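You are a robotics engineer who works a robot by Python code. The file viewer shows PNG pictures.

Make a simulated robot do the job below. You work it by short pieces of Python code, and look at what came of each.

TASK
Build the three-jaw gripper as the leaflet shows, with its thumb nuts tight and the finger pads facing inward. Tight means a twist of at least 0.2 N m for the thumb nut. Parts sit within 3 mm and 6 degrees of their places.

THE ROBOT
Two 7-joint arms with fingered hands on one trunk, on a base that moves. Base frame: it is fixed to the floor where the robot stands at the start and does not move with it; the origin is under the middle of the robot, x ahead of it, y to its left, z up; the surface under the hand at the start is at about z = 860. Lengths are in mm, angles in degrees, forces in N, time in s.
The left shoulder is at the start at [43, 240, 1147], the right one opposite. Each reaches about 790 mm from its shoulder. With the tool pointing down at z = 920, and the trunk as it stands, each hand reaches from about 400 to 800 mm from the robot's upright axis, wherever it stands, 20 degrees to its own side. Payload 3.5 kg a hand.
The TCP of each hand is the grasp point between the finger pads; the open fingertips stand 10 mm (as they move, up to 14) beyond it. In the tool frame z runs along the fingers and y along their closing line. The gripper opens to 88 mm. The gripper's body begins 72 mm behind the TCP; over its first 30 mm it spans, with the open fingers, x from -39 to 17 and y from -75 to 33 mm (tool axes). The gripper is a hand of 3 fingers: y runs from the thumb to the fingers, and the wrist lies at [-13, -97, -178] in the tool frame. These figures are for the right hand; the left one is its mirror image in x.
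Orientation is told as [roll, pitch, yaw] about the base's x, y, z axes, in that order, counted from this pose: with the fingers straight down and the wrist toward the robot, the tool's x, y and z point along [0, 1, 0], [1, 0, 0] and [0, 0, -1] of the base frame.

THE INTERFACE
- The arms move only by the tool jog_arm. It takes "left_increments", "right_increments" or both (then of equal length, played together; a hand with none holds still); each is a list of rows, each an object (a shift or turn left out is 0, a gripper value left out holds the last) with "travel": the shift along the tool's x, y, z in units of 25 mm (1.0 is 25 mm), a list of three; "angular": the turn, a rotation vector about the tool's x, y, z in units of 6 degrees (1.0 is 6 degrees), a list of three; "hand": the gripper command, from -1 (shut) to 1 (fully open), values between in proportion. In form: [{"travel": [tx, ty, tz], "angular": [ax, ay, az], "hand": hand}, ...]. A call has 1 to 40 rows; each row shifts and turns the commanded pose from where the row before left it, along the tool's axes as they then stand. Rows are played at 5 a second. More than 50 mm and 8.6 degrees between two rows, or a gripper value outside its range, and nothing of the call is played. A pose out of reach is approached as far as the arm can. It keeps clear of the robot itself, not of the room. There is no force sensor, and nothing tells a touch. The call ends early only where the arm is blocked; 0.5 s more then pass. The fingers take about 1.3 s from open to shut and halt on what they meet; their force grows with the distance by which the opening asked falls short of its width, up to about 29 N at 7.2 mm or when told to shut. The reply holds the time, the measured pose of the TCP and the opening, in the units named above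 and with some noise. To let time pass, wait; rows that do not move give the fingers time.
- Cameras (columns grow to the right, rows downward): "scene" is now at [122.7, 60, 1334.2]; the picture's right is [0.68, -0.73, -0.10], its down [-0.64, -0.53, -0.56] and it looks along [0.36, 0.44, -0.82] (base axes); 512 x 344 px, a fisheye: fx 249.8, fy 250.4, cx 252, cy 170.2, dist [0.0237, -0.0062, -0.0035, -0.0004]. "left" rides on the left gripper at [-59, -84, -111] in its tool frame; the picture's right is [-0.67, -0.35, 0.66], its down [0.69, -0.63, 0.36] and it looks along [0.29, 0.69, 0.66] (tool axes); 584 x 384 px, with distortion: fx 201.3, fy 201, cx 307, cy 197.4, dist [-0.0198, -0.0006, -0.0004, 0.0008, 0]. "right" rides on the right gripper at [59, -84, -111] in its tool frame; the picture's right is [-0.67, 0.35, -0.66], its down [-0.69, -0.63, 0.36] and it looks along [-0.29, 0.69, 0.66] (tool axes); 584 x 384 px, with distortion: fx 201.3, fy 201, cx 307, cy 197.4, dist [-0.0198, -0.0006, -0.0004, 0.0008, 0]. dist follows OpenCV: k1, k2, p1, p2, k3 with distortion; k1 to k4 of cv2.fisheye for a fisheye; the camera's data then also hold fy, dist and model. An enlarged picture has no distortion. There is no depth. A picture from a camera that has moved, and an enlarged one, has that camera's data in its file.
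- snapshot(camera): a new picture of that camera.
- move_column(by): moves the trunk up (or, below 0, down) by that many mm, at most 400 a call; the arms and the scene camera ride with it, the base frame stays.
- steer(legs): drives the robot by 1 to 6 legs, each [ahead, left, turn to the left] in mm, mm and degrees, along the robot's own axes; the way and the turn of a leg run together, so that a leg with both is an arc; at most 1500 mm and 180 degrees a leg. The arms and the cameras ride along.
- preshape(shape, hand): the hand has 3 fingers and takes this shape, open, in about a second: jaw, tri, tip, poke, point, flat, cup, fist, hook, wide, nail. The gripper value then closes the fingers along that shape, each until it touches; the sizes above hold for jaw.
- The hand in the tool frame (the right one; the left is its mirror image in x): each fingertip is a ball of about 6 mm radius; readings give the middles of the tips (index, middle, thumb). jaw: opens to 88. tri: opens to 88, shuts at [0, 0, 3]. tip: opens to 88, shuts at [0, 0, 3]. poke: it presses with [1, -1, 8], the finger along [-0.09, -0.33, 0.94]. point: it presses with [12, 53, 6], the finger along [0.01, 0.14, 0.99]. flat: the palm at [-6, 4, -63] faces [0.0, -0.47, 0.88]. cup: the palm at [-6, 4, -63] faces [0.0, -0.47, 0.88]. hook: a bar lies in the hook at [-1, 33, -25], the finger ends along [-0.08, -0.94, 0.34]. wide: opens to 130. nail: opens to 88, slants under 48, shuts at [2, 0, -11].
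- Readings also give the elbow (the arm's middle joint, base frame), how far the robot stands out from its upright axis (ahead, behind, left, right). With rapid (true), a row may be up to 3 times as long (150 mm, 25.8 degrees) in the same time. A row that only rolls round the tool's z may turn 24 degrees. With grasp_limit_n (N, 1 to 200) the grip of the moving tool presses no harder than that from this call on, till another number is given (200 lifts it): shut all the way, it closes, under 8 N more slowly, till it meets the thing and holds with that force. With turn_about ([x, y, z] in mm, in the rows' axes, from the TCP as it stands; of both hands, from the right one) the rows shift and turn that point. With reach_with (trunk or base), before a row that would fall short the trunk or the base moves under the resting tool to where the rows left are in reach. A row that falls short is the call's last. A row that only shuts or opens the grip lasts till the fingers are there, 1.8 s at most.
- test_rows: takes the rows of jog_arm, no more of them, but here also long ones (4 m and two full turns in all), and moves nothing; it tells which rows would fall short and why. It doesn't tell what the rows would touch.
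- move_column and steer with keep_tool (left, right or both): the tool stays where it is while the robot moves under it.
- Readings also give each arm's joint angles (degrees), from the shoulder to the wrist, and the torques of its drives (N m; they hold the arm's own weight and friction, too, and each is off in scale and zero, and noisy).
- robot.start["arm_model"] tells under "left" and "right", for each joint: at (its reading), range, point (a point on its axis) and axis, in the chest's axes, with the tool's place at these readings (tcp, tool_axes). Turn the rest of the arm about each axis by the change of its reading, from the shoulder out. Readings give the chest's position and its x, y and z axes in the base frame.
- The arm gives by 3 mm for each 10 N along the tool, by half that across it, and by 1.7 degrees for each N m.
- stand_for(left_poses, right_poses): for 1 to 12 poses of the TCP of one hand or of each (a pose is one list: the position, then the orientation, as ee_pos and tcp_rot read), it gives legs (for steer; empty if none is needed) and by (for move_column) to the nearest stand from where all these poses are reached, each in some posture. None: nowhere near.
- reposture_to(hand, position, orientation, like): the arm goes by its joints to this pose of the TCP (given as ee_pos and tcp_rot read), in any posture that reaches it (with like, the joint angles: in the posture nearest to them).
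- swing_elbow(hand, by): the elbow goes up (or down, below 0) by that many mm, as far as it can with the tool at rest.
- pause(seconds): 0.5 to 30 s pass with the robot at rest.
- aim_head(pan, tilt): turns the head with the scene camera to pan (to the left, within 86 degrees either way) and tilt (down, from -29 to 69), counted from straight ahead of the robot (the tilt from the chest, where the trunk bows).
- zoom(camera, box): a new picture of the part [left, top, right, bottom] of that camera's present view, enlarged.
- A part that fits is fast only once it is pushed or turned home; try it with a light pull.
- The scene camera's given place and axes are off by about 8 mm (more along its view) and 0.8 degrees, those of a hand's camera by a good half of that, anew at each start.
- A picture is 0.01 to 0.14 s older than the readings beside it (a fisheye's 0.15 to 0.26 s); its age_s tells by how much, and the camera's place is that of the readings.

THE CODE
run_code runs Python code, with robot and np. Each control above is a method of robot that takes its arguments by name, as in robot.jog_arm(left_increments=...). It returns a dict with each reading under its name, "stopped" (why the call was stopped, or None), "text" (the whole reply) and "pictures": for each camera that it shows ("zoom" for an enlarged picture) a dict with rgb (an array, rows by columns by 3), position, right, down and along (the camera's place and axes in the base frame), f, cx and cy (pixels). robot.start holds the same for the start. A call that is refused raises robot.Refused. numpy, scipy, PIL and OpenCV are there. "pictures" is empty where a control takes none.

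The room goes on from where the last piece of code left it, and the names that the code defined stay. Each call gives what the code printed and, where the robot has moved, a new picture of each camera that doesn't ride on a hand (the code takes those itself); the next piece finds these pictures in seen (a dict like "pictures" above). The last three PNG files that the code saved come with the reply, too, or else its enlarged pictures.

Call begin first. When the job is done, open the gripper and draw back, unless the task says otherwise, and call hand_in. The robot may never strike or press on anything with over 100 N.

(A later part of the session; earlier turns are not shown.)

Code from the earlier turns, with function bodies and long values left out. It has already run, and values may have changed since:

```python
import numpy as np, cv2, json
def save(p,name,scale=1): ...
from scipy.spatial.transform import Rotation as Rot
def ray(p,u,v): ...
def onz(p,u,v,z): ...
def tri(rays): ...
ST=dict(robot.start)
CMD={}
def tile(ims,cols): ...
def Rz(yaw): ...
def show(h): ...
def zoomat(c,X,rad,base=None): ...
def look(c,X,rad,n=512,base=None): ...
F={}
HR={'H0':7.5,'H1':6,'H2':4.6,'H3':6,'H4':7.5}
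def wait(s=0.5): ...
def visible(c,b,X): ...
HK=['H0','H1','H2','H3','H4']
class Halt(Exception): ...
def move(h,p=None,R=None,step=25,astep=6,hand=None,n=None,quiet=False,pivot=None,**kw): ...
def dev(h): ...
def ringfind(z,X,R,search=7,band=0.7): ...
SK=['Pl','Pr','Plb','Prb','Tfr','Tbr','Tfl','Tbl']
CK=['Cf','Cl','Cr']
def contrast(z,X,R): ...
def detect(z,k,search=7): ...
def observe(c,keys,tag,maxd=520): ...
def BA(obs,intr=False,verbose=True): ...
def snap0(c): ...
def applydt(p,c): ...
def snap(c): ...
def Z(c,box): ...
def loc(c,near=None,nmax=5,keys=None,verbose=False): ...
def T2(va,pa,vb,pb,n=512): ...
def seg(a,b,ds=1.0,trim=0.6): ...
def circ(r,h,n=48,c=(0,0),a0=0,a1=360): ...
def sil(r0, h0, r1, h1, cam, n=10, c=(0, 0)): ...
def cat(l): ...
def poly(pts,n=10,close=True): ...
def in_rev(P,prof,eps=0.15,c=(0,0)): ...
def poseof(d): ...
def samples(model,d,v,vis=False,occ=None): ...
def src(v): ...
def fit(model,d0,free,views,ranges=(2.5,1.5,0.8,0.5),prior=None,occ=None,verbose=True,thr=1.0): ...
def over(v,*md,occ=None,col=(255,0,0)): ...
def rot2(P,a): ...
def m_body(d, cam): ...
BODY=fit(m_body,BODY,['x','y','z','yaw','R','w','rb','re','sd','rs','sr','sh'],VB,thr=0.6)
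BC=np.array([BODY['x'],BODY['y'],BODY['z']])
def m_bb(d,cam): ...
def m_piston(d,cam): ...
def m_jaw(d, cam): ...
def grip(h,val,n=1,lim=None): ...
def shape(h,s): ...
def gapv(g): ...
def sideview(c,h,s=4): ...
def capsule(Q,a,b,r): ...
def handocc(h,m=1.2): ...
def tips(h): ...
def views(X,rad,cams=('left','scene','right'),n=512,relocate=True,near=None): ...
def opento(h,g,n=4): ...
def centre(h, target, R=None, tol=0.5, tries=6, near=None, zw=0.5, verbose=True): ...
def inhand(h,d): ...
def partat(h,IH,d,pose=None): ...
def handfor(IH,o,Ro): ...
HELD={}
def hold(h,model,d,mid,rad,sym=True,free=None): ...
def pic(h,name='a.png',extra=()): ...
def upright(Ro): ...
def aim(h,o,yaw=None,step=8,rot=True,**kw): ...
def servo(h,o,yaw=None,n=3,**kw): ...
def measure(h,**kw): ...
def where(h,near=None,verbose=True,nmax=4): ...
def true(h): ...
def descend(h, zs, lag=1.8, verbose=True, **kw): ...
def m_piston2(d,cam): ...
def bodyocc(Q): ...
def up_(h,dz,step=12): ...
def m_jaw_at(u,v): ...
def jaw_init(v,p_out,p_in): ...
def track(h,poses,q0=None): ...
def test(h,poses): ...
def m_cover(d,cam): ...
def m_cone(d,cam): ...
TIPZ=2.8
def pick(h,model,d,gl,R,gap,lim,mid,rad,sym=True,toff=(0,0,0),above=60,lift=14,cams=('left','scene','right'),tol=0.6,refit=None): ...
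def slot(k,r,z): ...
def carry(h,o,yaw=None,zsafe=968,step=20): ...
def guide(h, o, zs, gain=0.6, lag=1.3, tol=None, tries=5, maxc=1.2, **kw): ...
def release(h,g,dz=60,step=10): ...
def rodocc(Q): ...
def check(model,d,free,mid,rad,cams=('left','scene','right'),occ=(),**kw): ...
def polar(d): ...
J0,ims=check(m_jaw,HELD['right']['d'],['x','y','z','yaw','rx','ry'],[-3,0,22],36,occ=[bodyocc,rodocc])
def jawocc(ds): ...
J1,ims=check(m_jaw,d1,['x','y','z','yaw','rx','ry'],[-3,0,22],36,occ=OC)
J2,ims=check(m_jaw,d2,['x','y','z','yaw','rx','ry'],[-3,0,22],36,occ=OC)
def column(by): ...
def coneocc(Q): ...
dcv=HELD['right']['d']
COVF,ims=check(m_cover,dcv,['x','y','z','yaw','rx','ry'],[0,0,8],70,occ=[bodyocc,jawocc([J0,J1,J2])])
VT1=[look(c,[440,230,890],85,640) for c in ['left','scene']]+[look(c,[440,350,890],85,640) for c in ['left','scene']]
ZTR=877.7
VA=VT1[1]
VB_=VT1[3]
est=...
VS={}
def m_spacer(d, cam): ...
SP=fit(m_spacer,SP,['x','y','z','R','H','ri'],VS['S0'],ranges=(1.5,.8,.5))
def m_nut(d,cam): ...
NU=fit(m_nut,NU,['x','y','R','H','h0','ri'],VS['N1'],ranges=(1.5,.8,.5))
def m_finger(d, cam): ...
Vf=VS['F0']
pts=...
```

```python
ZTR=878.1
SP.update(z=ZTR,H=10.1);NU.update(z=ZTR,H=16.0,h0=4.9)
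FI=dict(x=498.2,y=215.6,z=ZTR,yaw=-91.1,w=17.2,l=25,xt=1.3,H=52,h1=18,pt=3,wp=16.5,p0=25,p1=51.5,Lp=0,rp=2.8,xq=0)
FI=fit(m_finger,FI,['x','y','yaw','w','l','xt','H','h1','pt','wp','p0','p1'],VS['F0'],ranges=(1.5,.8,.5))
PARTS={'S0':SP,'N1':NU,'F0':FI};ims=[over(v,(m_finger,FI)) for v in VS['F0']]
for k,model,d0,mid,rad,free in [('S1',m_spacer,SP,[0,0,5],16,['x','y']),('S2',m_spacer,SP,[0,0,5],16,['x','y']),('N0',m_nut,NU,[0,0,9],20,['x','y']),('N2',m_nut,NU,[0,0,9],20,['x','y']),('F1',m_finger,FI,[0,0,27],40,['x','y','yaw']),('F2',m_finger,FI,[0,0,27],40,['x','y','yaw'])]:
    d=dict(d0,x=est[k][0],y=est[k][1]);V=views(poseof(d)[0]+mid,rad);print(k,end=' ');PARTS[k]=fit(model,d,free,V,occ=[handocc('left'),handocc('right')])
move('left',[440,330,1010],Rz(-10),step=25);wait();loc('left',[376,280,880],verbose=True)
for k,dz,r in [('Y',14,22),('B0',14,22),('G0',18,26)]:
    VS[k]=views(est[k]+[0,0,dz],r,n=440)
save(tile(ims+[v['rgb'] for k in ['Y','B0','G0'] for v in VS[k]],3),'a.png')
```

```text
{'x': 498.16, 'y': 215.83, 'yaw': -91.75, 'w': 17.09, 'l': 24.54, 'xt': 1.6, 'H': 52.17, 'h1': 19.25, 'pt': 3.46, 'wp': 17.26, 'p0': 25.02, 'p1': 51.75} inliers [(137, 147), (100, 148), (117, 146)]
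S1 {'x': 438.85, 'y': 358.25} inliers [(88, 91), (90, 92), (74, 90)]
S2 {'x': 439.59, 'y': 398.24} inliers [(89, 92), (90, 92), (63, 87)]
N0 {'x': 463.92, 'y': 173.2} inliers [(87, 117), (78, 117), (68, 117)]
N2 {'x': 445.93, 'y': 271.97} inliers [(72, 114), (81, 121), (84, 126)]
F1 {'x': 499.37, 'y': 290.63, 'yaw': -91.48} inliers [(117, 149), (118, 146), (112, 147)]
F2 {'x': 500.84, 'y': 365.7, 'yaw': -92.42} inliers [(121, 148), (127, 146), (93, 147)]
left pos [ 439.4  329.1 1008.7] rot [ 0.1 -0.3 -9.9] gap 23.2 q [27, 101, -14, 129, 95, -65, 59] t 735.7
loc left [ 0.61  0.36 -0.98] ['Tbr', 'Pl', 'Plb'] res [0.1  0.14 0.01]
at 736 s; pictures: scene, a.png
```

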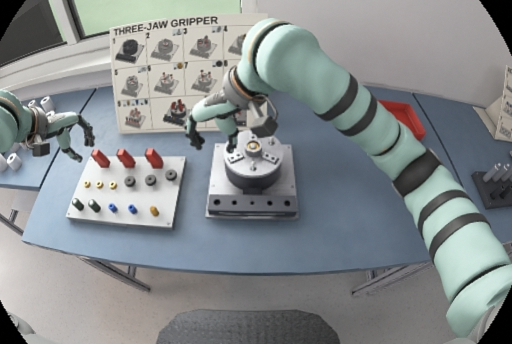

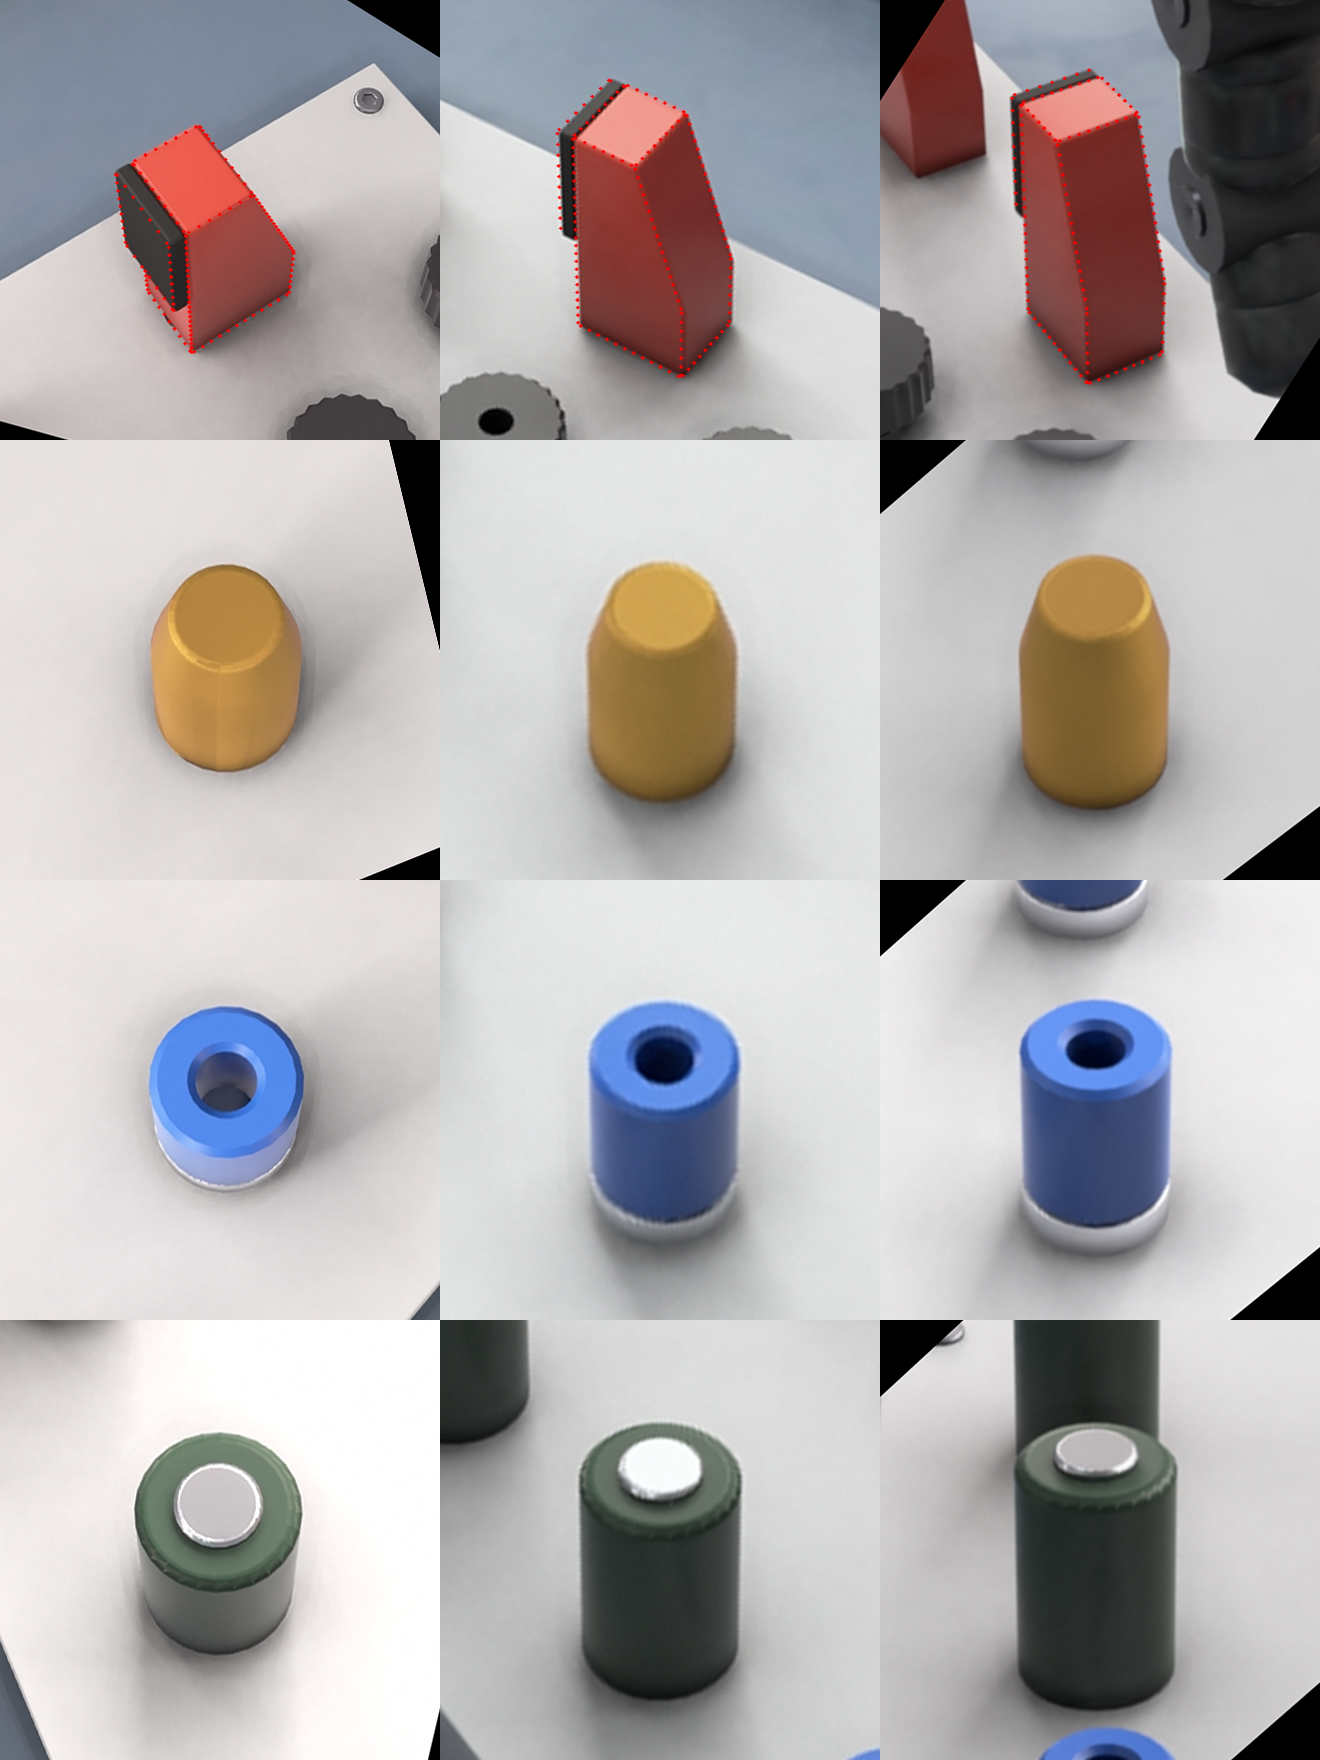

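```python
def m_fit(d,cam):
    # round fitting; origin at its shoulder. R body radius up to h1, rt top radius at H, rk = ring on top at Hk
    R,h1,rt,H=d['R'],d['h1'],d['rt'],d['H'];prof=[(R,0.4,R,h1),(R,h1,rt,H)]
    E=[circ(R-.1,0.4,32),sil(R,1,R,h1-.3,cam,16),circ(rt,H,24)]
    if H-h1>3: E.append(sil(R,h1,rt+.3,H-.5,cam,6))
    else: E.append(circ(R,h1,32))
    if d['rk']>0: E.append(circ(d['rk'],d['Hk'],20))
    if d['Hk']>H+.3: prof.append((d['rk'],H,d['rk'],d['Hk']-.1))
    if d['Ls']>0: E+=[sil(d['rs'],-d['Ls']+1,d['rs'],0,cam,8),circ(d['rs'],-d['Ls']+1,20)];prof.append((d['rs'],-d['Ls']+1,d['rs'],0.4))
    return cat(E),lambda Q:in_rev(Q,prof)
for k,pp in {'Y':[(226,614),(664,607),(1095,595)],'B0':[(226,1079),(664,1052),(1096,1043)],'G0':[(218,1502),(660,1464),(1096,1450)]}.items():
    X,r=tri([ray(v,q[0]%440,q[1]%440) for v,q in zip(VS[k],pp)]);print(k,X-[0,0,ZTR],np.round(r,2));est[k]=X
base=dict(z=ZTR,Ls=0,rs=4)
mk=lambda k,**kw: dict(base,x=est[k][0],y=est[k][1],**kw)
H_=est['Y'][2]-ZTR;PARTS['Y']=fit(m_fit,mk('Y',R=7.3,h1=H_-8,rt=5.2,H=H_,rk=0,Hk=0),['x','y','R','h1','rt','H'],VS['Y'],ranges=(1.2,.8,.5))
H_=est['B0'][2]-ZTR;PARTS['B0']=fit(m_fit,mk('B0',R=7.3,h1=H_-.9,rt=6.5,H=H_,rk=3.7,Hk=H_),['x','y','R','h1','rt','H','rk'],VS['B0'],ranges=(1.2,.8,.5))
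H_=est['G0'][2]-ZTR;PARTS['G0']=fit(m_fit,mk('G0',R=9,h1=H_-3,rt=8,H=H_-2,rk=4.8,Hk=H_-.3),['x','y','R','h1','rt','H','rk','Hk'],VS['G0'],ranges=(1.2,.8,.5))
for k,k0 in [('B1','B0'),('G1','G0')]:
    d=dict(PARTS[k0],x=est[k][0],y=est[k][1]);V=views(poseof(d)[0]+[0,0,15],26);PARTS[k]=fit(m_fit,d,['x','y'],V)
# ---- clearance model
def sd_cyl(P,c,r,z0,z1):
    a=np.hypot(P[:,0]-c[0],P[:,1]-c[1])-r;b=np.abs(P[:,2]-(z0+z1)/2)-(z1-z0)/2
    return np.minimum(np.maximum(a,b),0)+np.hypot(np.maximum(a,0),np.maximum(b,0))
def sd_box(P,o,yaw,lo,hi):
    q=rot2(P-o,-yaw);lo=np.array(lo);hi=np.array(hi);q=np.abs(q-(lo+hi)/2)-(hi-lo)/2
    return np.minimum(q.max(1),0)+np.linalg.norm(np.maximum(q,0),axis=1)
STUD={k:BC+rot2(np.array([46.05,0,29.4]),BODY['yaw']+a_) for k,a_ in [('l',60),('f',180),('r',300)]}
def world():
    W={'cover':lambda P:sd_cyl(P,BC,63,870,930.3),'boss':lambda P:sd_cyl(P,BC,18.3,930,948.5),'tray':lambda P:sd_box(P,np.array([437,293,0]),-1.1,[-90,-141,860],[90,141,ZTR]),
       'manifold':lambda P:sd_box(P,F['H2']*[1,1,0],-1.1,[-16,-88,860],[16,88,894.2]),'leaflet':lambda P:sd_box(P,np.array([0,0,0]),0,[635,-47,860],[800,400,1200])}
    for k,s in STUD.items(): W['stud'+k]=lambda P,s=s:sd_cyl(P,s,3,922,951.5)
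    for k,j in enumerate([J0,J1,J2]): W['jaw%d'%k]=lambda P,j=j:sd_box(P,poseof(j)[0],j['yaw'],[-14,-8,20],[14,8,36.1])
    for k,d in PARTS.items():
        o=poseof(d)[0]
        if k[0]=='F':
            W[k]=lambda P,d=d,o=o:np.min([sd_box(P,o,d['yaw'],[-12.4,-8.7,0],[12.4,8.7,25]),sd_box(P,o,d['yaw'],[-15.8,-8.7,25],[10.5,8.7,36]),sd_box(P,o,d['yaw'],[-15.8,-8.7,36],[7,8.7,44]),sd_box(P,o,d['yaw'],[-15.8,-8.7,44],[4.3,8.7,52.2])],0)
        else: W[k]=lambda P,d=d,o=o:sd_cyl(P,o,d['R']+.2,o[2],o[2]+max(d['H'],d.get('Hk',0)))
    return W
def handballs(h,a):
    # a: distance of the tip centres from the middle
    ch=[]
    for x in (-7.4,7.4):
        ch.append([((x,a,3),6.2),((x*1.1,a+np.interp(a,[14,26,50],[10.5,9,4]),-5.5),7.6),((x*1.2,np.interp(a,[14,26,50],[32.5,40,54]),-27),8.5),((x*1.3,27,-66),9)])
        ch.append([((x,a+3.5,7.5),2.3),((x,a+3.6,7.5),2.3)])
    ch.append([((0,-a,3),6.4),((0,-a-np.interp(a,[14,26,50],[8,7,1]),-13.5),7.8),((0,-np.interp(a,[14,26,50],[29,35.5,45]),-42),9),((0,-22,-75),14)])
    ch.append([((0,-a-3.5,7.5),2.3),((0,-a-3.6,7.5),2.3)])
    ch.append([((0,25,-70),16),((0,-40,-100),22)])
    P=[];r=[]
    for c in ch:
        for (p0,r0),(p1,r1) in zip(c,c[1:]):
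            for t in np.linspace(0,1,7): P.append(np.array(p0)*(1-t)+np.array(p1)*t);r.append(r0*(1-t)+r1*t)
    return np.array(P),np.array(r)
def clear(h,G,R,a,ignore=(),top=2):
    P,r=handballs(h,a);P=np.array(G)+(P-[0,0,TIPZ])@R.T
    out=sorted((float((f(P)-r).min()),k) for k,f in world().items() if k not in ignore)
    return [(k,round(v,1)) for v,k in out[:top]]
for k in ['S0','S1','S2']:
    print(k,[(y,clear('left',poseof(PARTS[k])[0]+[0,0,7.3],Rz(y),20,(k,'tray'),1)[0]) for y in (0,-15,-30,-45,-60)])
for k,s in STUD.items():
    print(k,[(y,clear('left',[s[0],s[1],937.5],Rz(y),18.5,('stud'+k,'cover'),1)[0]) for y in range(30,-151,-15)])
save(np.zeros((8,8,3),np.uint8),'a.png')
```

```text
Y [373.8  194.17  24.02] [0.07 0.13 0.09]
B0 [374.74 244.55  21.97] [0.07 0.24 0.22]
G0 [376.71 345.1   30.01] [0.15 0.29 0.36]
{'x': 373.7, 'y': 194.26, 'R': 7.53, 'h1': 15.43, 'rt': 5.22, 'H': 24.27} inliers [(73, 84), (80, 85), (67, 85)]
{'x': 374.67, 'y': 244.57, 'R': 7.43, 'h1': 20.84, 'rt': 6.74, 'H': 21.72, 'rk': 3.65} inliers [(115, 124), (101, 125), (110, 119)]
{'x': 376.47, 'y': 344.62, 'R': 9.4, 'h1': 28.22, 'rt': 8.34, 'H': 29.07, 'rk': 4.78, 'Hk': 30.15} inliers [(101, 124), (106, 125), (97, 122)]
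{'x': 375.65, 'y': 294.77} inliers [(110, 122), (107, 125), (81, 118)]
{'x': 377.46, 'y': 394.69} inliers [(108, 124), (110, 125), (81, 118)]
S0 [(0, ('F1', 8.5)), (-15, ('F1', 10.5)), (-30, ('N2', 7.6)), (-45, ('N2', 0.4)), (-60, ('N2', -4.0))]
S1 [(0, ('F2', 8.6)), (-15, ('F2', 7.1)), (-30, ('F2', 10.2)), (-45, ('S0', 5.0)), (-60, ('S0', -1.0))]
S2 [(0, ('F2', 10.1)), (-15, ('F2', 11.9)), (-30, ('F2', 9.9)), (-45, ('S1', 5.0)), (-60, ('S1', -1.0))]
l [(30, ('boss', 1.6)), (15, ('jaw1', 6.1)), (0, ('jaw1', 7.9)), (-15, ('jaw1', 10.9)), (-30, ('jaw0', 7.3)), (-45, ('jaw0', 4.0)), (-60, ('jaw0', 2.3)), (-75, ('boss', -0.9)), (-90, ('boss', -6.9)), (-105, ('boss', -9.4)), (-120, ('boss', -6.9)), (-135, ('boss', -9.4)), (-150, ('boss', -7.5))]
f [(30, ('boss', -6.9)), (15, ('boss', -9.4)), (0, ('boss', -6.9)), (-15, ('boss', -9.4)), (-30, ('boss', -7.5)), (-45, ('boss', -2.1)), (-60, ('jaw2', 2.3)), (-75, ('jaw2', 3.8)), (-90, ('jaw2', 6.8)), (-105, ('jaw2', 11.7)), (-120, ('jaw1', 8.8)), (-135, ('jaw1', 6.9)), (-150, ('boss', 2.4))]
r [(30, ('jaw0', 6.2)), (15, ('jaw0', 10.9)), (0, ('jaw2', 8.1)), (-15, ('jaw2', 6.1)), (-30, ('boss', 2.4)), (-45, ('boss', -2.0)), (-60, ('boss', -3.7)), (-75, ('boss', -2.5)), (-90, ('boss', 1.6)), (-105, ('jaw0', 6.2)), (-120, ('jaw0', 7.9)), (-135, ('jaw0', 10.8)), (-150, ('jaw2', 6.7))]
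at 736 s; pictures: a.png
```

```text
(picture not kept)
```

```python
ds=pick('left',m_spacer,PARTS['S0'],[0,0,7.2],Rz(-20),29,7,[0,0,3],20,toff=(0,1.0,0),above=75,lift=0)
up_('left',22,step=3);measure('left')
pic('left')
```

```text
grasp err [ 0.09  0.67 -0.15] tries 4 bias [ 1.55  0.76 -0.28]
gap 8.4 tips [[-8.4, 10.6, 4.1], [7.2, 11.7, 2.7], [-0.1, -12.5, 2.9]]
part [436.81 316.63 901.07] tilt 2.3 4.1 yaw 0.1 inh [-0.39  0.66  9.67] hand-cmd [ 0.62 -0.8   0.74] [(31, 41), (33, 44), (28, 44)] gap 8.4
at 749 s; pictures: scene, a.png
```

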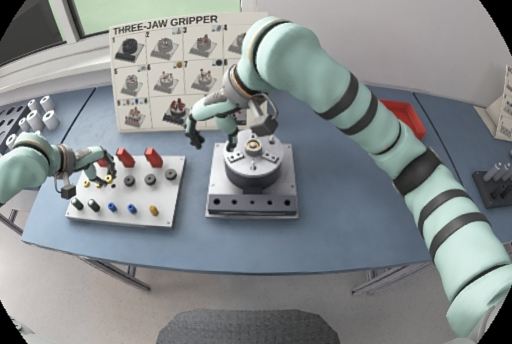

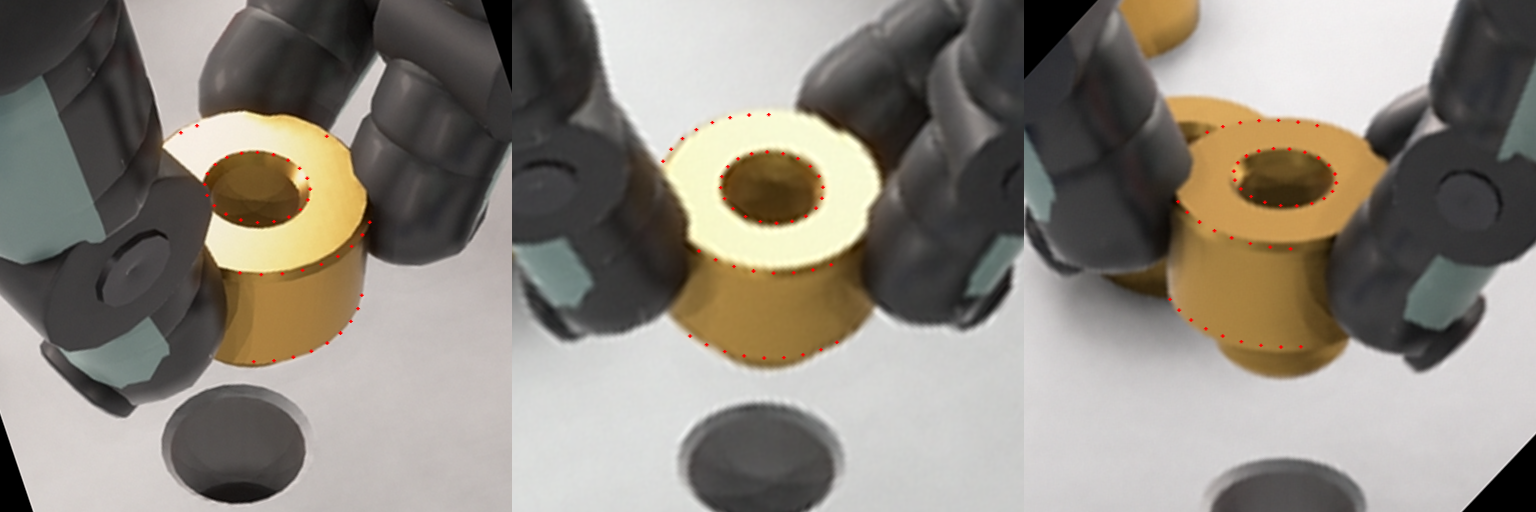

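```python
_handocc=handocc
def handocc(h,m=0.2): return _handocc(h,m)
grip('right',gapv(16))
move('right',[465,-165,1010],Rz(50),step=25,quiet=True)
move('right',[465,-165,900],Rz(50),step=20)
def m_spacer(d,cam):
    R,H,ri,rs,Ls=d['R'],d['H'],d['ri'],d['rs'],d['Ls']
    E=[circ(R,H-0.6,48),circ(R,0.6,48),circ(ri,H,28),sil(R,0.7,R,H-.7,cam,12)]
    if Ls>0: E+=[sil(rs,-Ls+d['cs'],rs,0,cam,8),circ(rs-d['cs'],-Ls,28)]
    return cat(E),lambda Q:in_rev(Q,[(R,0.6,R,H-0.6),(R,H-.6,R-.6,H-.1),(R-.6,0,R,.6)]+([(rs,-Ls+d['cs'],rs,0.3),(rs-d['cs'],-Ls+.1,rs,-Ls+d['cs'])] if Ls>0 else []))
HL=HELD['left'];HL['model']=m_spacer;HL['d'].update(Ls=7,rs=5.2,cs=0.6);HL['mid']=np.array([0,0,1.]);HL['rad']=18
print(test('left',[([500,100,1000],Rz(-20)),([520,31,940],Rz(-20)),([520,31,1000],Rz(-20)),([451,-8,1000],Rz(-105)),([451,-8,940],Rz(-105)),([451,-8,1000],Rz(-105)),([519,-49,1000],Rz(-130)),([519,-49,940],Rz(-130))])[:200])
carry('left',STUD['l'],zsafe=975)
V=HL['V'];d=fit(m_spacer,HL['d'],['x','y','z','rx','ry','Ls','rs'],V,occ=HL['oc']);HL['d']=d;HL['IH']=inhand('left',d)
pic('left')
```

```text
right pos [ 464.7 -165.9  901.4] rot [ 0.1  0.  50. ] gap 15.1 q [35, 46, -20, 118, 89, -95, 28] t 755.0
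every row is in reach
left fingertips at the last pose, as now bent (base frame): [[373.0, 371.0, 936.0], [388.0, 366.0, 937.0], [386.0, 391.0, 937.0]]
part [521.47  29.32 972.83] tilt -0.6 -4.6 yaw -0.2 inh [-0.69  1.48 10.16] hand-cmd [-0.22 -1.18 -1.76] [(53, 65), (17, 56), (49, 90)] gap 8.2
{'x': 521.47, 'y': 29.36, 'z': 972.83, 'rx': -0.42, 'ry': -4.61, 'Ls': 5.78, 'rs': 5.3} inliers [(55, 67), (19, 55), (64, 87)]
at 761 s; pictures: scene, a.png
```

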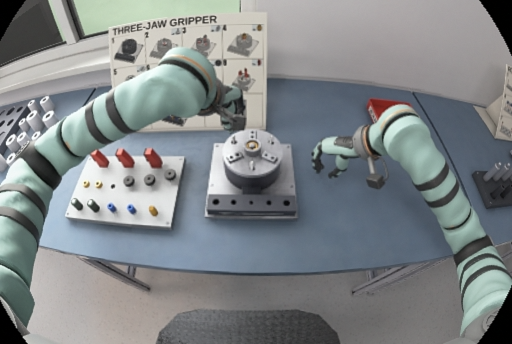

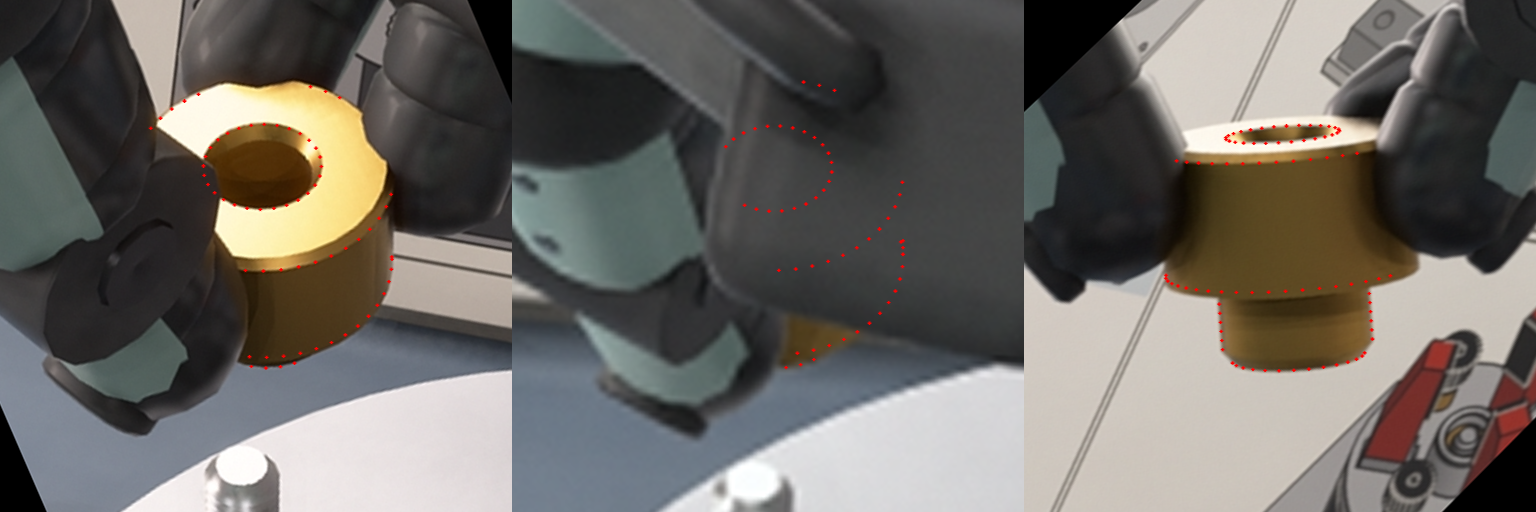

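```python
def _measure(h,cams=('left','scene','right'),ranges=(2.0,1.2,0.7,0.45),verbose=True,occ=None,prior=None):
    H=HELD[h];o=poseof(partat(h,H['IH'],H['d']))[0]
    loc(h,o,nmax=4);d0=partat(h,H['IH'],H['d']);o,R=poseof(d0);X=o+R@H['mid']
    V=views(X,H['rad'],cams,near=o);oc=[handocc(h)]+(occ or []);V=[v for v in V if 'position' in v]
    d=fit(H['model'],d0,H['free'],V,ranges=ranges,occ=oc,verbose=False,prior=prior)
    good=[v for v,(a,b) in zip(V,d['_inl']) if a>0.42*b]
    if 2<=len(good)<len(V): d=fit(H['model'],d0,H['free'],good,ranges=ranges,occ=oc,verbose=False,prior=prior)
    H['d']=d;H['IH']=inhand(h,d);H['V']=V;H['oc']=oc;H['e']=true(h)[0]-CMD[h][0]
    if verbose: print('part',poseof(d)[0],'tilt %.1f %.1f yaw %.1f'%(d['rx'],d['ry'],d['yaw']),'inh',H['IH'][0],'hand-cmd',H['e'],d['_inl'],'gap',ST[h+'_finger_gap'])
    return d
def topocc(Q):
    r=np.hypot(Q[...,0]-BC[0],Q[...,1]-BC[1]);m=((r<62.8)&(Q[...,2]<930.1))|((r<18)&(Q[...,2]<948))
    for s in STUD.values(): m|=(np.hypot(Q[...,0]-s[0],Q[...,1]-s[1])<2.9)&(Q[...,2]<951.2)
    return m
OC=[topocc,jawocc([J0,J1,J2])]
HL['d']['Ls']=6.0
s=STUD['l']
servo('left',[s[0],s[1],963],n=2,occ=OC)
guide('left',s,[959.3],tol=0.5,occ=OC)
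ok=guide('left',s,[956.5,954,950],occ=OC)
if ok: ok=guide('left',s,[944,938,935,932,930.3,929.3],gain=0.3,occ=OC)
pic('left')
```

```text
part [521.7   31.29 963.33] tilt -0.4 -0.3 yaw 0.3 inh [-0.64  1.51 10.28] hand-cmd [ 0.59 -0.53 -0.55] [(56, 65), (35, 56), (65, 88)] gap 8.2
part [520.39  30.69 963.8 ] tilt -2.6 -1.2 yaw 0.2 inh [-0.89  1.17  9.91] hand-cmd [-0.05 -1.02 -0.44] [(39, 70), (42, 60), (68, 90)] gap 8.2
off [-0.57 -0.4   0.8 ] bias [ 0.11 -0.91 -0.92]
z 959.3 err [0.63 1.05 0.85] tilt -1.8 -1.1 yaw 0.3 inh [-0.19  1.68  9.75] h-c [ 0.11 -0.35 -0.23] [0.69, 0.72, 0.71]
z 959.3 err [0.58 0.97 0.89] tilt -2.3 -0.7 yaw 0.3 inh [-0.28  1.65  9.73] h-c [ 0.46  0.27 -0.23] [0.63, 0.73, 0.73]
z 959.3 err [-0.07  0.51  0.21] tilt 0.3 -0.3 yaw 0.2 inh [-0.11  1.71  9.72] h-c [ 0.04  0.29 -0.84] [0.77, 0.71, 0.7]
z 959.3 err [0.03 0.62 0.21] tilt 1.2 -0.3 yaw 0.2 inh [-0.02  1.75  9.74] h-c [ 0.07  0.66 -0.82] [0.9, 0.76, 0.74]
z 959.3 err [ 0.39 -0.75  0.11] tilt 1.2 -0.3 yaw 0.3 inh [0.03 1.85 9.85] h-c [ 0.36 -0.3  -0.83] [0.88, 0.6, 0.76]
z 956.5 err [-0.33  0.15  0.6 ] tilt 1.4 -0.1 yaw 0.2 inh [0.05 1.77 9.85] h-c [-0.02  0.11 -0.33] [0.86, 0.81, 0.78]
z 954.0 err [-0.04 -0.06  1.07] tilt 1.3 -0.3 yaw 0.2 inh [0.08 1.76 9.77] h-c [ 0.09 -0.1   0.07] [0.89, 0.66, 0.76]
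z 950.0 err [-0.55 -0.28  1.39] tilt -1.3 -1.2 yaw 0.1 inh [0.06 1.63 9.78] h-c [-0.32 -0.42  0.4 ] [0.54, 0.71, 0.73]
LAG
at 772 s; pictures: scene, a.png
```

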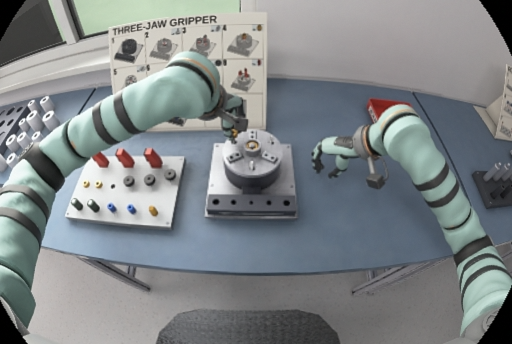

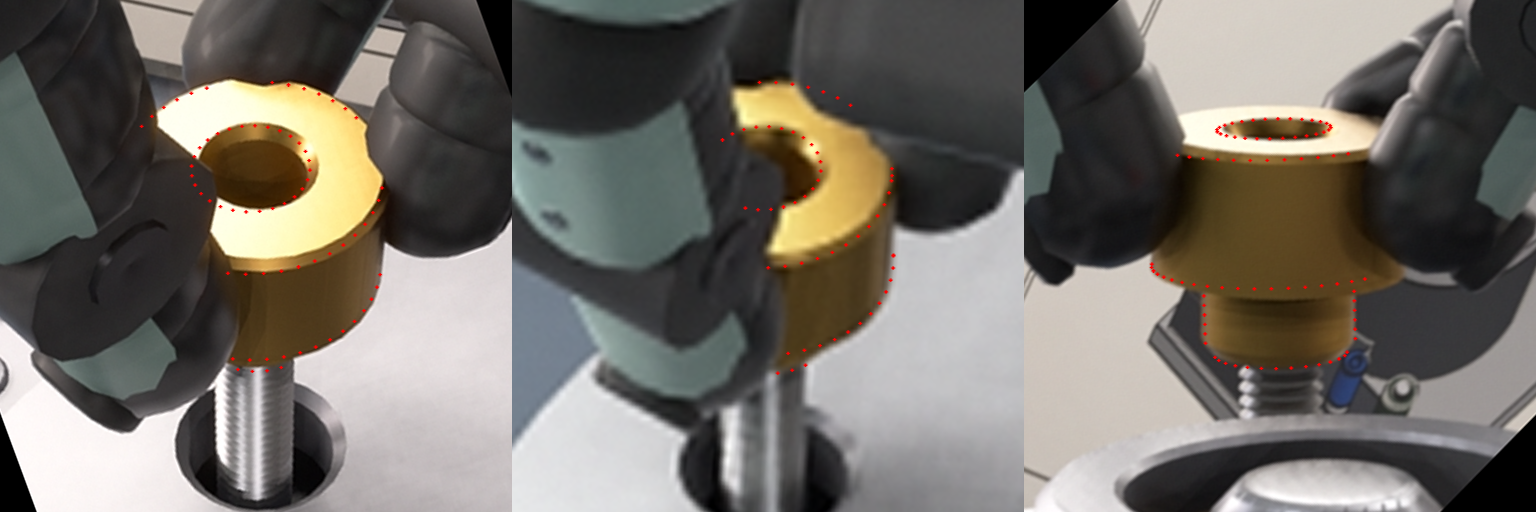

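```python
HL['bias']=[HL['e']]*3
ok=guide('left',s,[944,938,935,932,930.3,929.3],gain=0.3,lag=1.8,occ=OC)
pic('left')
```

```text
z 944.0 err [ 0.12  0.22 -0.16] tilt -3.2 -0.1 yaw 0.2 inh [0.03 1.71 9.67] h-c [ 0.13 -0.01  0.15] [0.65, 0.71, 0.75]
z 938.0 err [-0.87 -0.13  0.62] tilt -4.8 -2.1 yaw 0.2 inh [-0.76  0.89  9.36] h-c [0.21 0.19 0.6 ] [0.68, 0.52, 0.77]
z 935.0 err [-1.14 -0.41  1.31] tilt -7.9 1.1 yaw 0.3 inh [-1.35  0.87  9.29] h-c [-0.06  0.42  1.21] [0.77, 0.54, 0.74]
z 932.0 err [-1.27 -0.27  1.39] tilt -2.3 2.8 yaw 0.2 inh [-0.69  0.13  8.79] h-c [-0.06 -0.44  0.82] [0.85, 0.62]
z 930.3 err [-0.41 -1.5   0.56] tilt -10.8 1.4 yaw 0.2 inh [-0.97  0.89  9.26] h-c [-0.19 -1.28  0.46] [0.66, 0.67, 0.94]
z 929.3 err [ 1.17  2.73 -3.89] tilt -11.2 1.5 yaw 0.1 inh [ 3.7   0.66 13.42] h-c [-0.11 -1.85  0.2 ] [1.0, 1.0]
at 779 s; pictures: scene, a.png
```

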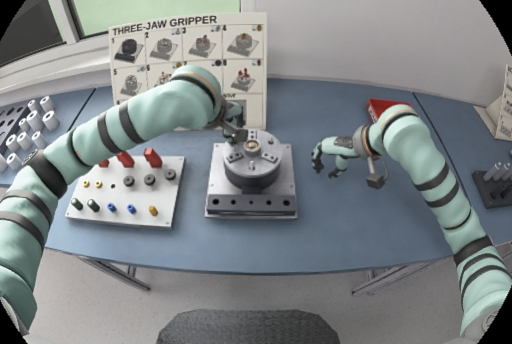

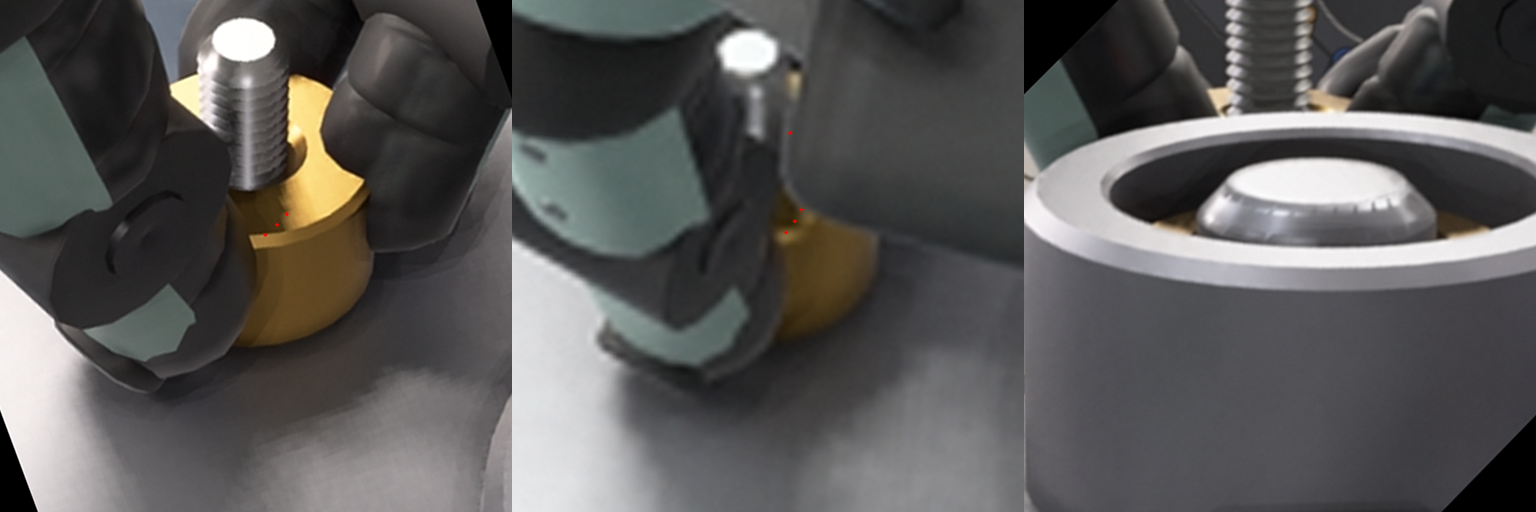

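```python
release('left',27,55)
SPH=dict(HL['d'],rx=0,ry=0,yaw=0)
def seat_spacer(k):
    s=STUD[k];d=dict(SPH,x=s[0],y=s[1],z=930.2,Ls=0)
    d,ims=check(m_spacer,d,['x','y','z'],[0,0,8],20,occ=[topocc]);print('off stud',poseof(d)[0]-s*[1,1,0]);return d,ims
move('left',[500,70,1000],Rz(-45),quiet=True)
PARTS['S0'],ims=seat_spacer('l')
save(tile(ims,3),'a.png')
```

```text
{'x': 521.39, 'y': 30.69, 'z': 929.97} inliers [(109, 112), (92, 114), (3, 4)]
off stud [  0.44  -0.4  929.97]
at 785 s; pictures: scene, a.png
```

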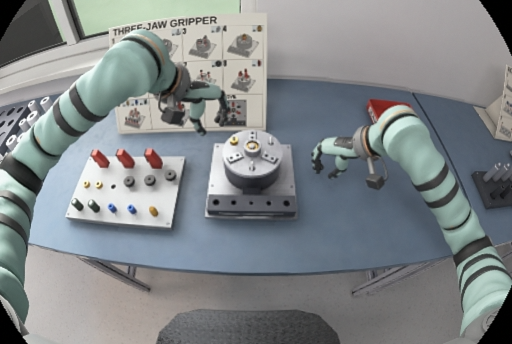

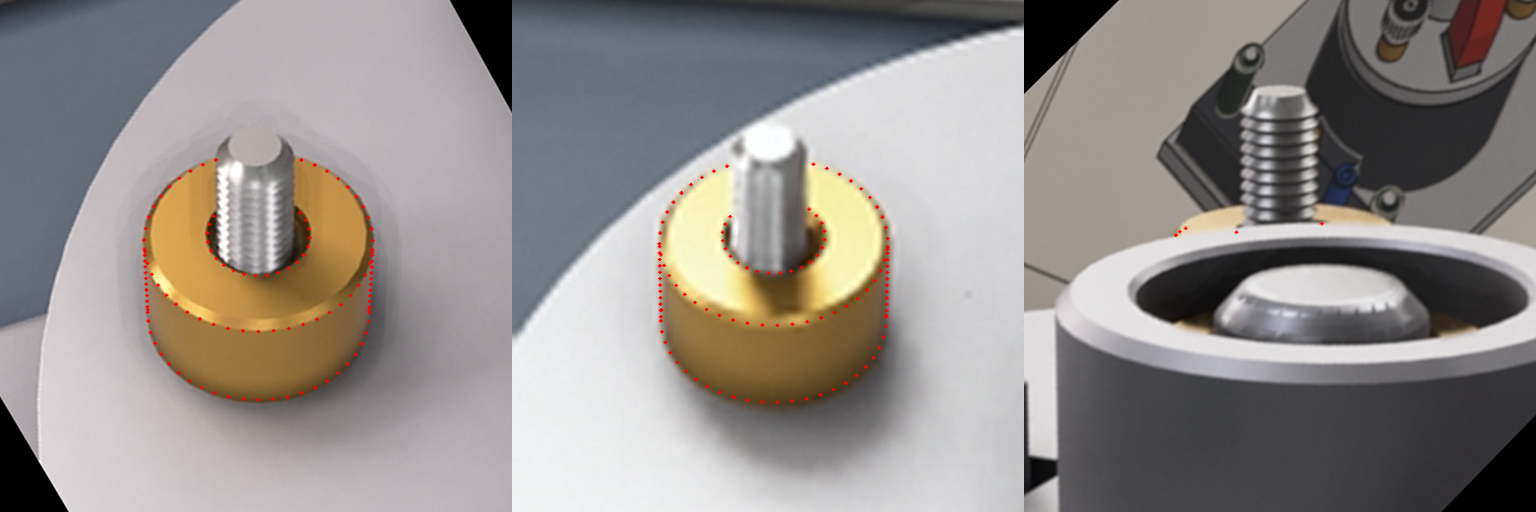

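```python
def addlm(k,X,R,cams=('left','scene','right'),verbose=True):
    F[k]=np.array(X,float);HR[k]=R
    if k not in CK: CK.append(k)
    rs=[]
    for c in cams:
        b=snap(c);v=F[k]-b['position']
        if not visible(c,b,F[k]) or -v[2]/np.linalg.norm(v)<0.33: continue
        z=zoomat(c,F[k],R+7,b);r=detect(z,k,2.5)
        if r is not None:
            d=r[0]-z['position'];rs.append((z['position'],d/np.linalg.norm(d)))
            if verbose: print('  ',k,c,r[0]-F[k],round(r[1],2),round(r[2],2))
    return rs
move('right',[470,-170,990],Rz(55),step=20,quiet=True);move('left',[490,120,1000],Rz(-50),quiet=True);wait()
for c in ['left','scene','right']: loc(c,BC,nmax=7,verbose=True)
for k,s in STUD.items():
    rs=addlm('ST'+k,s,2.05)
    if len(rs)>=2: X,r=tri(rs);print(k,X-s,np.round(r,2))
save(np.zeros((8,8,3),np.uint8),'a.png')
for i,j in enumerate([J0,J1,J2]):
    o,R=poseof(dict(j,rx=0,ry=0))
    for nm,sg in (('o',1),('i',-1)):
        k='JH%d%s'%(i,nm);X0=o+R@[7*sg,0,36];rs=addlm(k,X0,3.9,verbose=False)
        if len(rs)>=2: X,r=tri(rs);print(k,X,X-X0,np.round(r,2));F[k]=X
```

```text
loc left [-0.85  0.45  0.31] ['H2', 'Pl', 'Pr', 'Plb', 'H0', 'H4', 'H1'] res [0.02 0.07 0.04 0.1  0.01 0.04 0.01]
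loc scene [-0.06  0.1   0.09] ['H2', 'Pl', 'Pr', 'Plb', 'Prb', 'H0', 'H4'] res [0.01 0.09 0.06 0.09 0.21 0.04 0.02]
loc right [ 0.03 -0.41 -0.58] ['H2', 'Pl', 'Pr', 'Prb', 'H0', 'H4', 'H1'] res [0.07 0.12 0.14 0.31 0.04 0.11 0.05]
   STl left [-0.3   0.31  0.  ] 1.98 0.82
   STl scene [-0.39  0.32  0.  ] 2.34 0.77
   STl right [-0.38 -0.46  0.  ] 2.02 0.98
l [-0.03  0.2  -0.34] [0.11 0.15 0.08]
   STf left [-0.09  0.23  0.  ] 1.98 0.72
   STf scene [-0.21 -0.23  0.  ] 1.96 0.87
   STf right [-0.26 -0.46  0.  ] 1.99 0.98
f [-0.02 -0.14 -0.29] [0.09 0.1  0.1 ]
   STr left [-0.11  0.31  0.  ] 1.99 0.82
   STr right [-0.31 -0.29  0.  ] 2.05 0.92
r [ 0.04  0.03 -0.27] [0.06 0.06]
JH0o [544.73  -9.23 936.14] [0.02 0.44 0.07] [0.05 0.07 0.06]
JH0i [530.7   -8.81 936.15] [-0.01  0.44  0.07] [0.06 0.07 0.07]
JH1o [474.16  33.88 936.13] [ 0.2  -0.28  0.12] [0.07 0.07 0.07]
JH1i [480.93  21.6  936.14] [ 0.12 -0.35  0.13] [0.08 0.08 0.08]
JH2o [472.88 -49.03 936.21] [-0.07  0.33  0.17] [0.08 0.11 0.13]
JH2i [480.16 -37.   936.19] [0.01 0.35 0.15] [0.07 0.08 0.1 ]
at 789 s; pictures: scene, a.png
```

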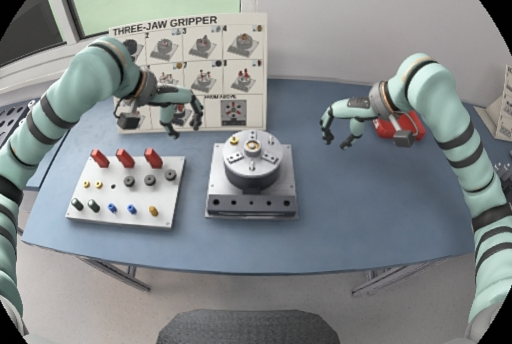

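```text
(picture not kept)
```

```python
for k in STUD:
    STUD[k]=STUD[k]+{'l':[-0.03,0.15,-0.3],'f':[0,-0.1,-0.3],'r':[0.03,0.03,-0.3]}[k];F['ST'+k]=STUD[k].copy();HR['ST'+k]=2.0
JHK=['JH%d%s'%(i,n) for i in range(3) for n in 'oi']
LM=HK+SK+['STl','STf','STr']+JHK
PRI={'x':0.7,'y':0.7,'z':0.7,'rx':1.5,'ry':1.5,'yaw':2}
def measure(h,**kw):
    wait(0.5);kw.setdefault('prior',PRI);return _measure(h,**kw)
def carry(h,o,yaw=None,zsafe=968,step=20,hyaw=None,occ=None,level=True):
    H=HELD[h];cur=CMD[h][0]+CMD[h][1]@H['IH'][0]
    if cur[2]<zsafe: up_(h,zsafe-cur[2],step=step)
    H['bias']=[];Rh=CMD[h][1] if hyaw is None else Rz(hyaw);Rc=Rh@H['IH'][1]
    Ro=(upright(Rc) if level else Rc) if yaw is None else Rot.from_euler('z',yaw,degrees=True).as_matrix()
    p,R=handfor(H['IH'],[o[0],o[1],zsafe],Ro);move(h,p,R,step=step,astep=6,quiet=True)
    d=measure(h,ranges=(3,2,1.2,.7,.45),occ=occ,prior={k:3*v for k,v in PRI.items()});H['bias']=[H['e']];return d
def blind(h,dzs):
    for dz in dzs:
        move(h,CMD[h][0]+[0,0,dz],step=2,quiet=True)
def spacer_to(key,k,hyaw,obs):
    d=dict(SPH,x=PARTS[key]['x'],y=PARTS[key]['y'],z=ZTR,Ls=0)
    move('right',*obs,step=20,quiet=True)
    move('left',[450,250,1000],Rz(-30),step=30,quiet=True)
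    pick('left',m_spacer,d,[0,0,7.2],Rz(-20),29,7,[0,0,1],18,toff=(0,1.0,0),above=75,lift=0)
    up_('left',22,step=3);HELD['left']['d']['Ls']=6.0;measure('left',cams=('left','scene'))
    s=STUD[k];carry('left',s,zsafe=975,hyaw=hyaw,occ=OC,level=False)
    servo('left',[s[0],s[1],963],n=2,occ=OC)
    guide('left',s,[959.0],tol=0.55,gain=0.5,occ=OC)
    ok=guide('left',s,[956.3,953.5],gain=0.4,lag=1.8,occ=OC)
    if ok: ok=guide('left',s,[948,941],gain=0.3,lag=2,occ=OC)
    return ok
ok=spacer_to('S1','r',-130,([465,-185,900],Rz(55)))
pic('left');show('left')
```

```text
grasp err [ 0.09  0.2  -0.06] tries 2 bias [0.87 0.14 0.74]
gap 14.1 tips [[-7.6, 10.8, 2.9], [6.8, 11.6, 3.3], [0.0, -16.3, 2.0]]
part [437.33 359.09 899.96] tilt -2.0 1.8 yaw 0.0 inh [-0.32 -0.84  8.97] hand-cmd [ 1.13  0.62 -0.19] [(72, 78), (42, 85)] gap 11.9
part [518.83 -50.3  972.66] tilt 0.8 0.6 yaw -109.6 inh [ 0.43 -0.02  9.81] hand-cmd [-0.52 -0.54 -1.5 ] [(60, 70), (76, 82), (29, 32)] gap 10.9
part [519.53 -48.15 963.39] tilt -1.0 -0.6 yaw -110.1 inh [ 0.34 -0.55  9.31] hand-cmd [-0.4  -0.37 -0.97] [(63, 74), (75, 83), (22, 27)] gap 11.0
part [519.6  -48.72 962.88] tilt 0.0 -0.2 yaw -110.1 inh [ 0.43 -0.38  9.55] hand-cmd [-0.04 -0.27 -0.85] [(64, 73), (78, 83), (23, 27)] gap 11.0
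off [ 0.24 -0.1  -0.12] bias [-0.32 -0.39 -1.11]
z 959.0 err [ 0.83 -1.17  0.62] tilt -0.2 0.2 yaw -110.0 inh [ 0.58 -0.06  9.85] h-c [ 0.73 -1.09 -0.21] [0.86, 0.9, 0.89]
z 959.0 err [ 0.37 -0.39  0.15] tilt 0.4 1.6 yaw -110.0 inh [0.66 0.13 9.97] h-c [ 0.75 -0.73 -0.56] [0.61, 0.78, 0.93]
z 956.3 err [ 0.36 -0.68  1.35] tilt 0.5 0.4 yaw -110.0 inh [0.26 0.07 9.95] h-c [ 1.18 -1.47  0.21] [0.83, 0.87, 0.93]
z 953.5 err [0.6  0.23 0.34] tilt 0.4 0.6 yaw -110.1 inh [ 0.14 -0.05  9.7 ] h-c [ 1.61 -1.02 -1.06] [0.84, 0.95, 0.81]
z 948.0 err [0.18 0.52 0.56] tilt -0.6 -0.1 yaw -110.1 inh [0.3  0.19 9.67] h-c [ 1.37 -0.32 -0.56] [0.84, 0.91, 0.88]
z 941.0 err [-0.29  0.14  0.49] tilt 0.3 0.1 yaw -110.0 inh [0.19 0.19 9.84] h-c [ 1.06 -0.61 -0.46] [0.85, 0.93, 0.83]
left pos [517.3 -47.2 952.1] rot [  -0.4    0.3 -130.2] gap 11.0 q [84, 14, -45, 50, 136, -118, -40] t 819.8
at 820 s; pictures: scene, a.png
```

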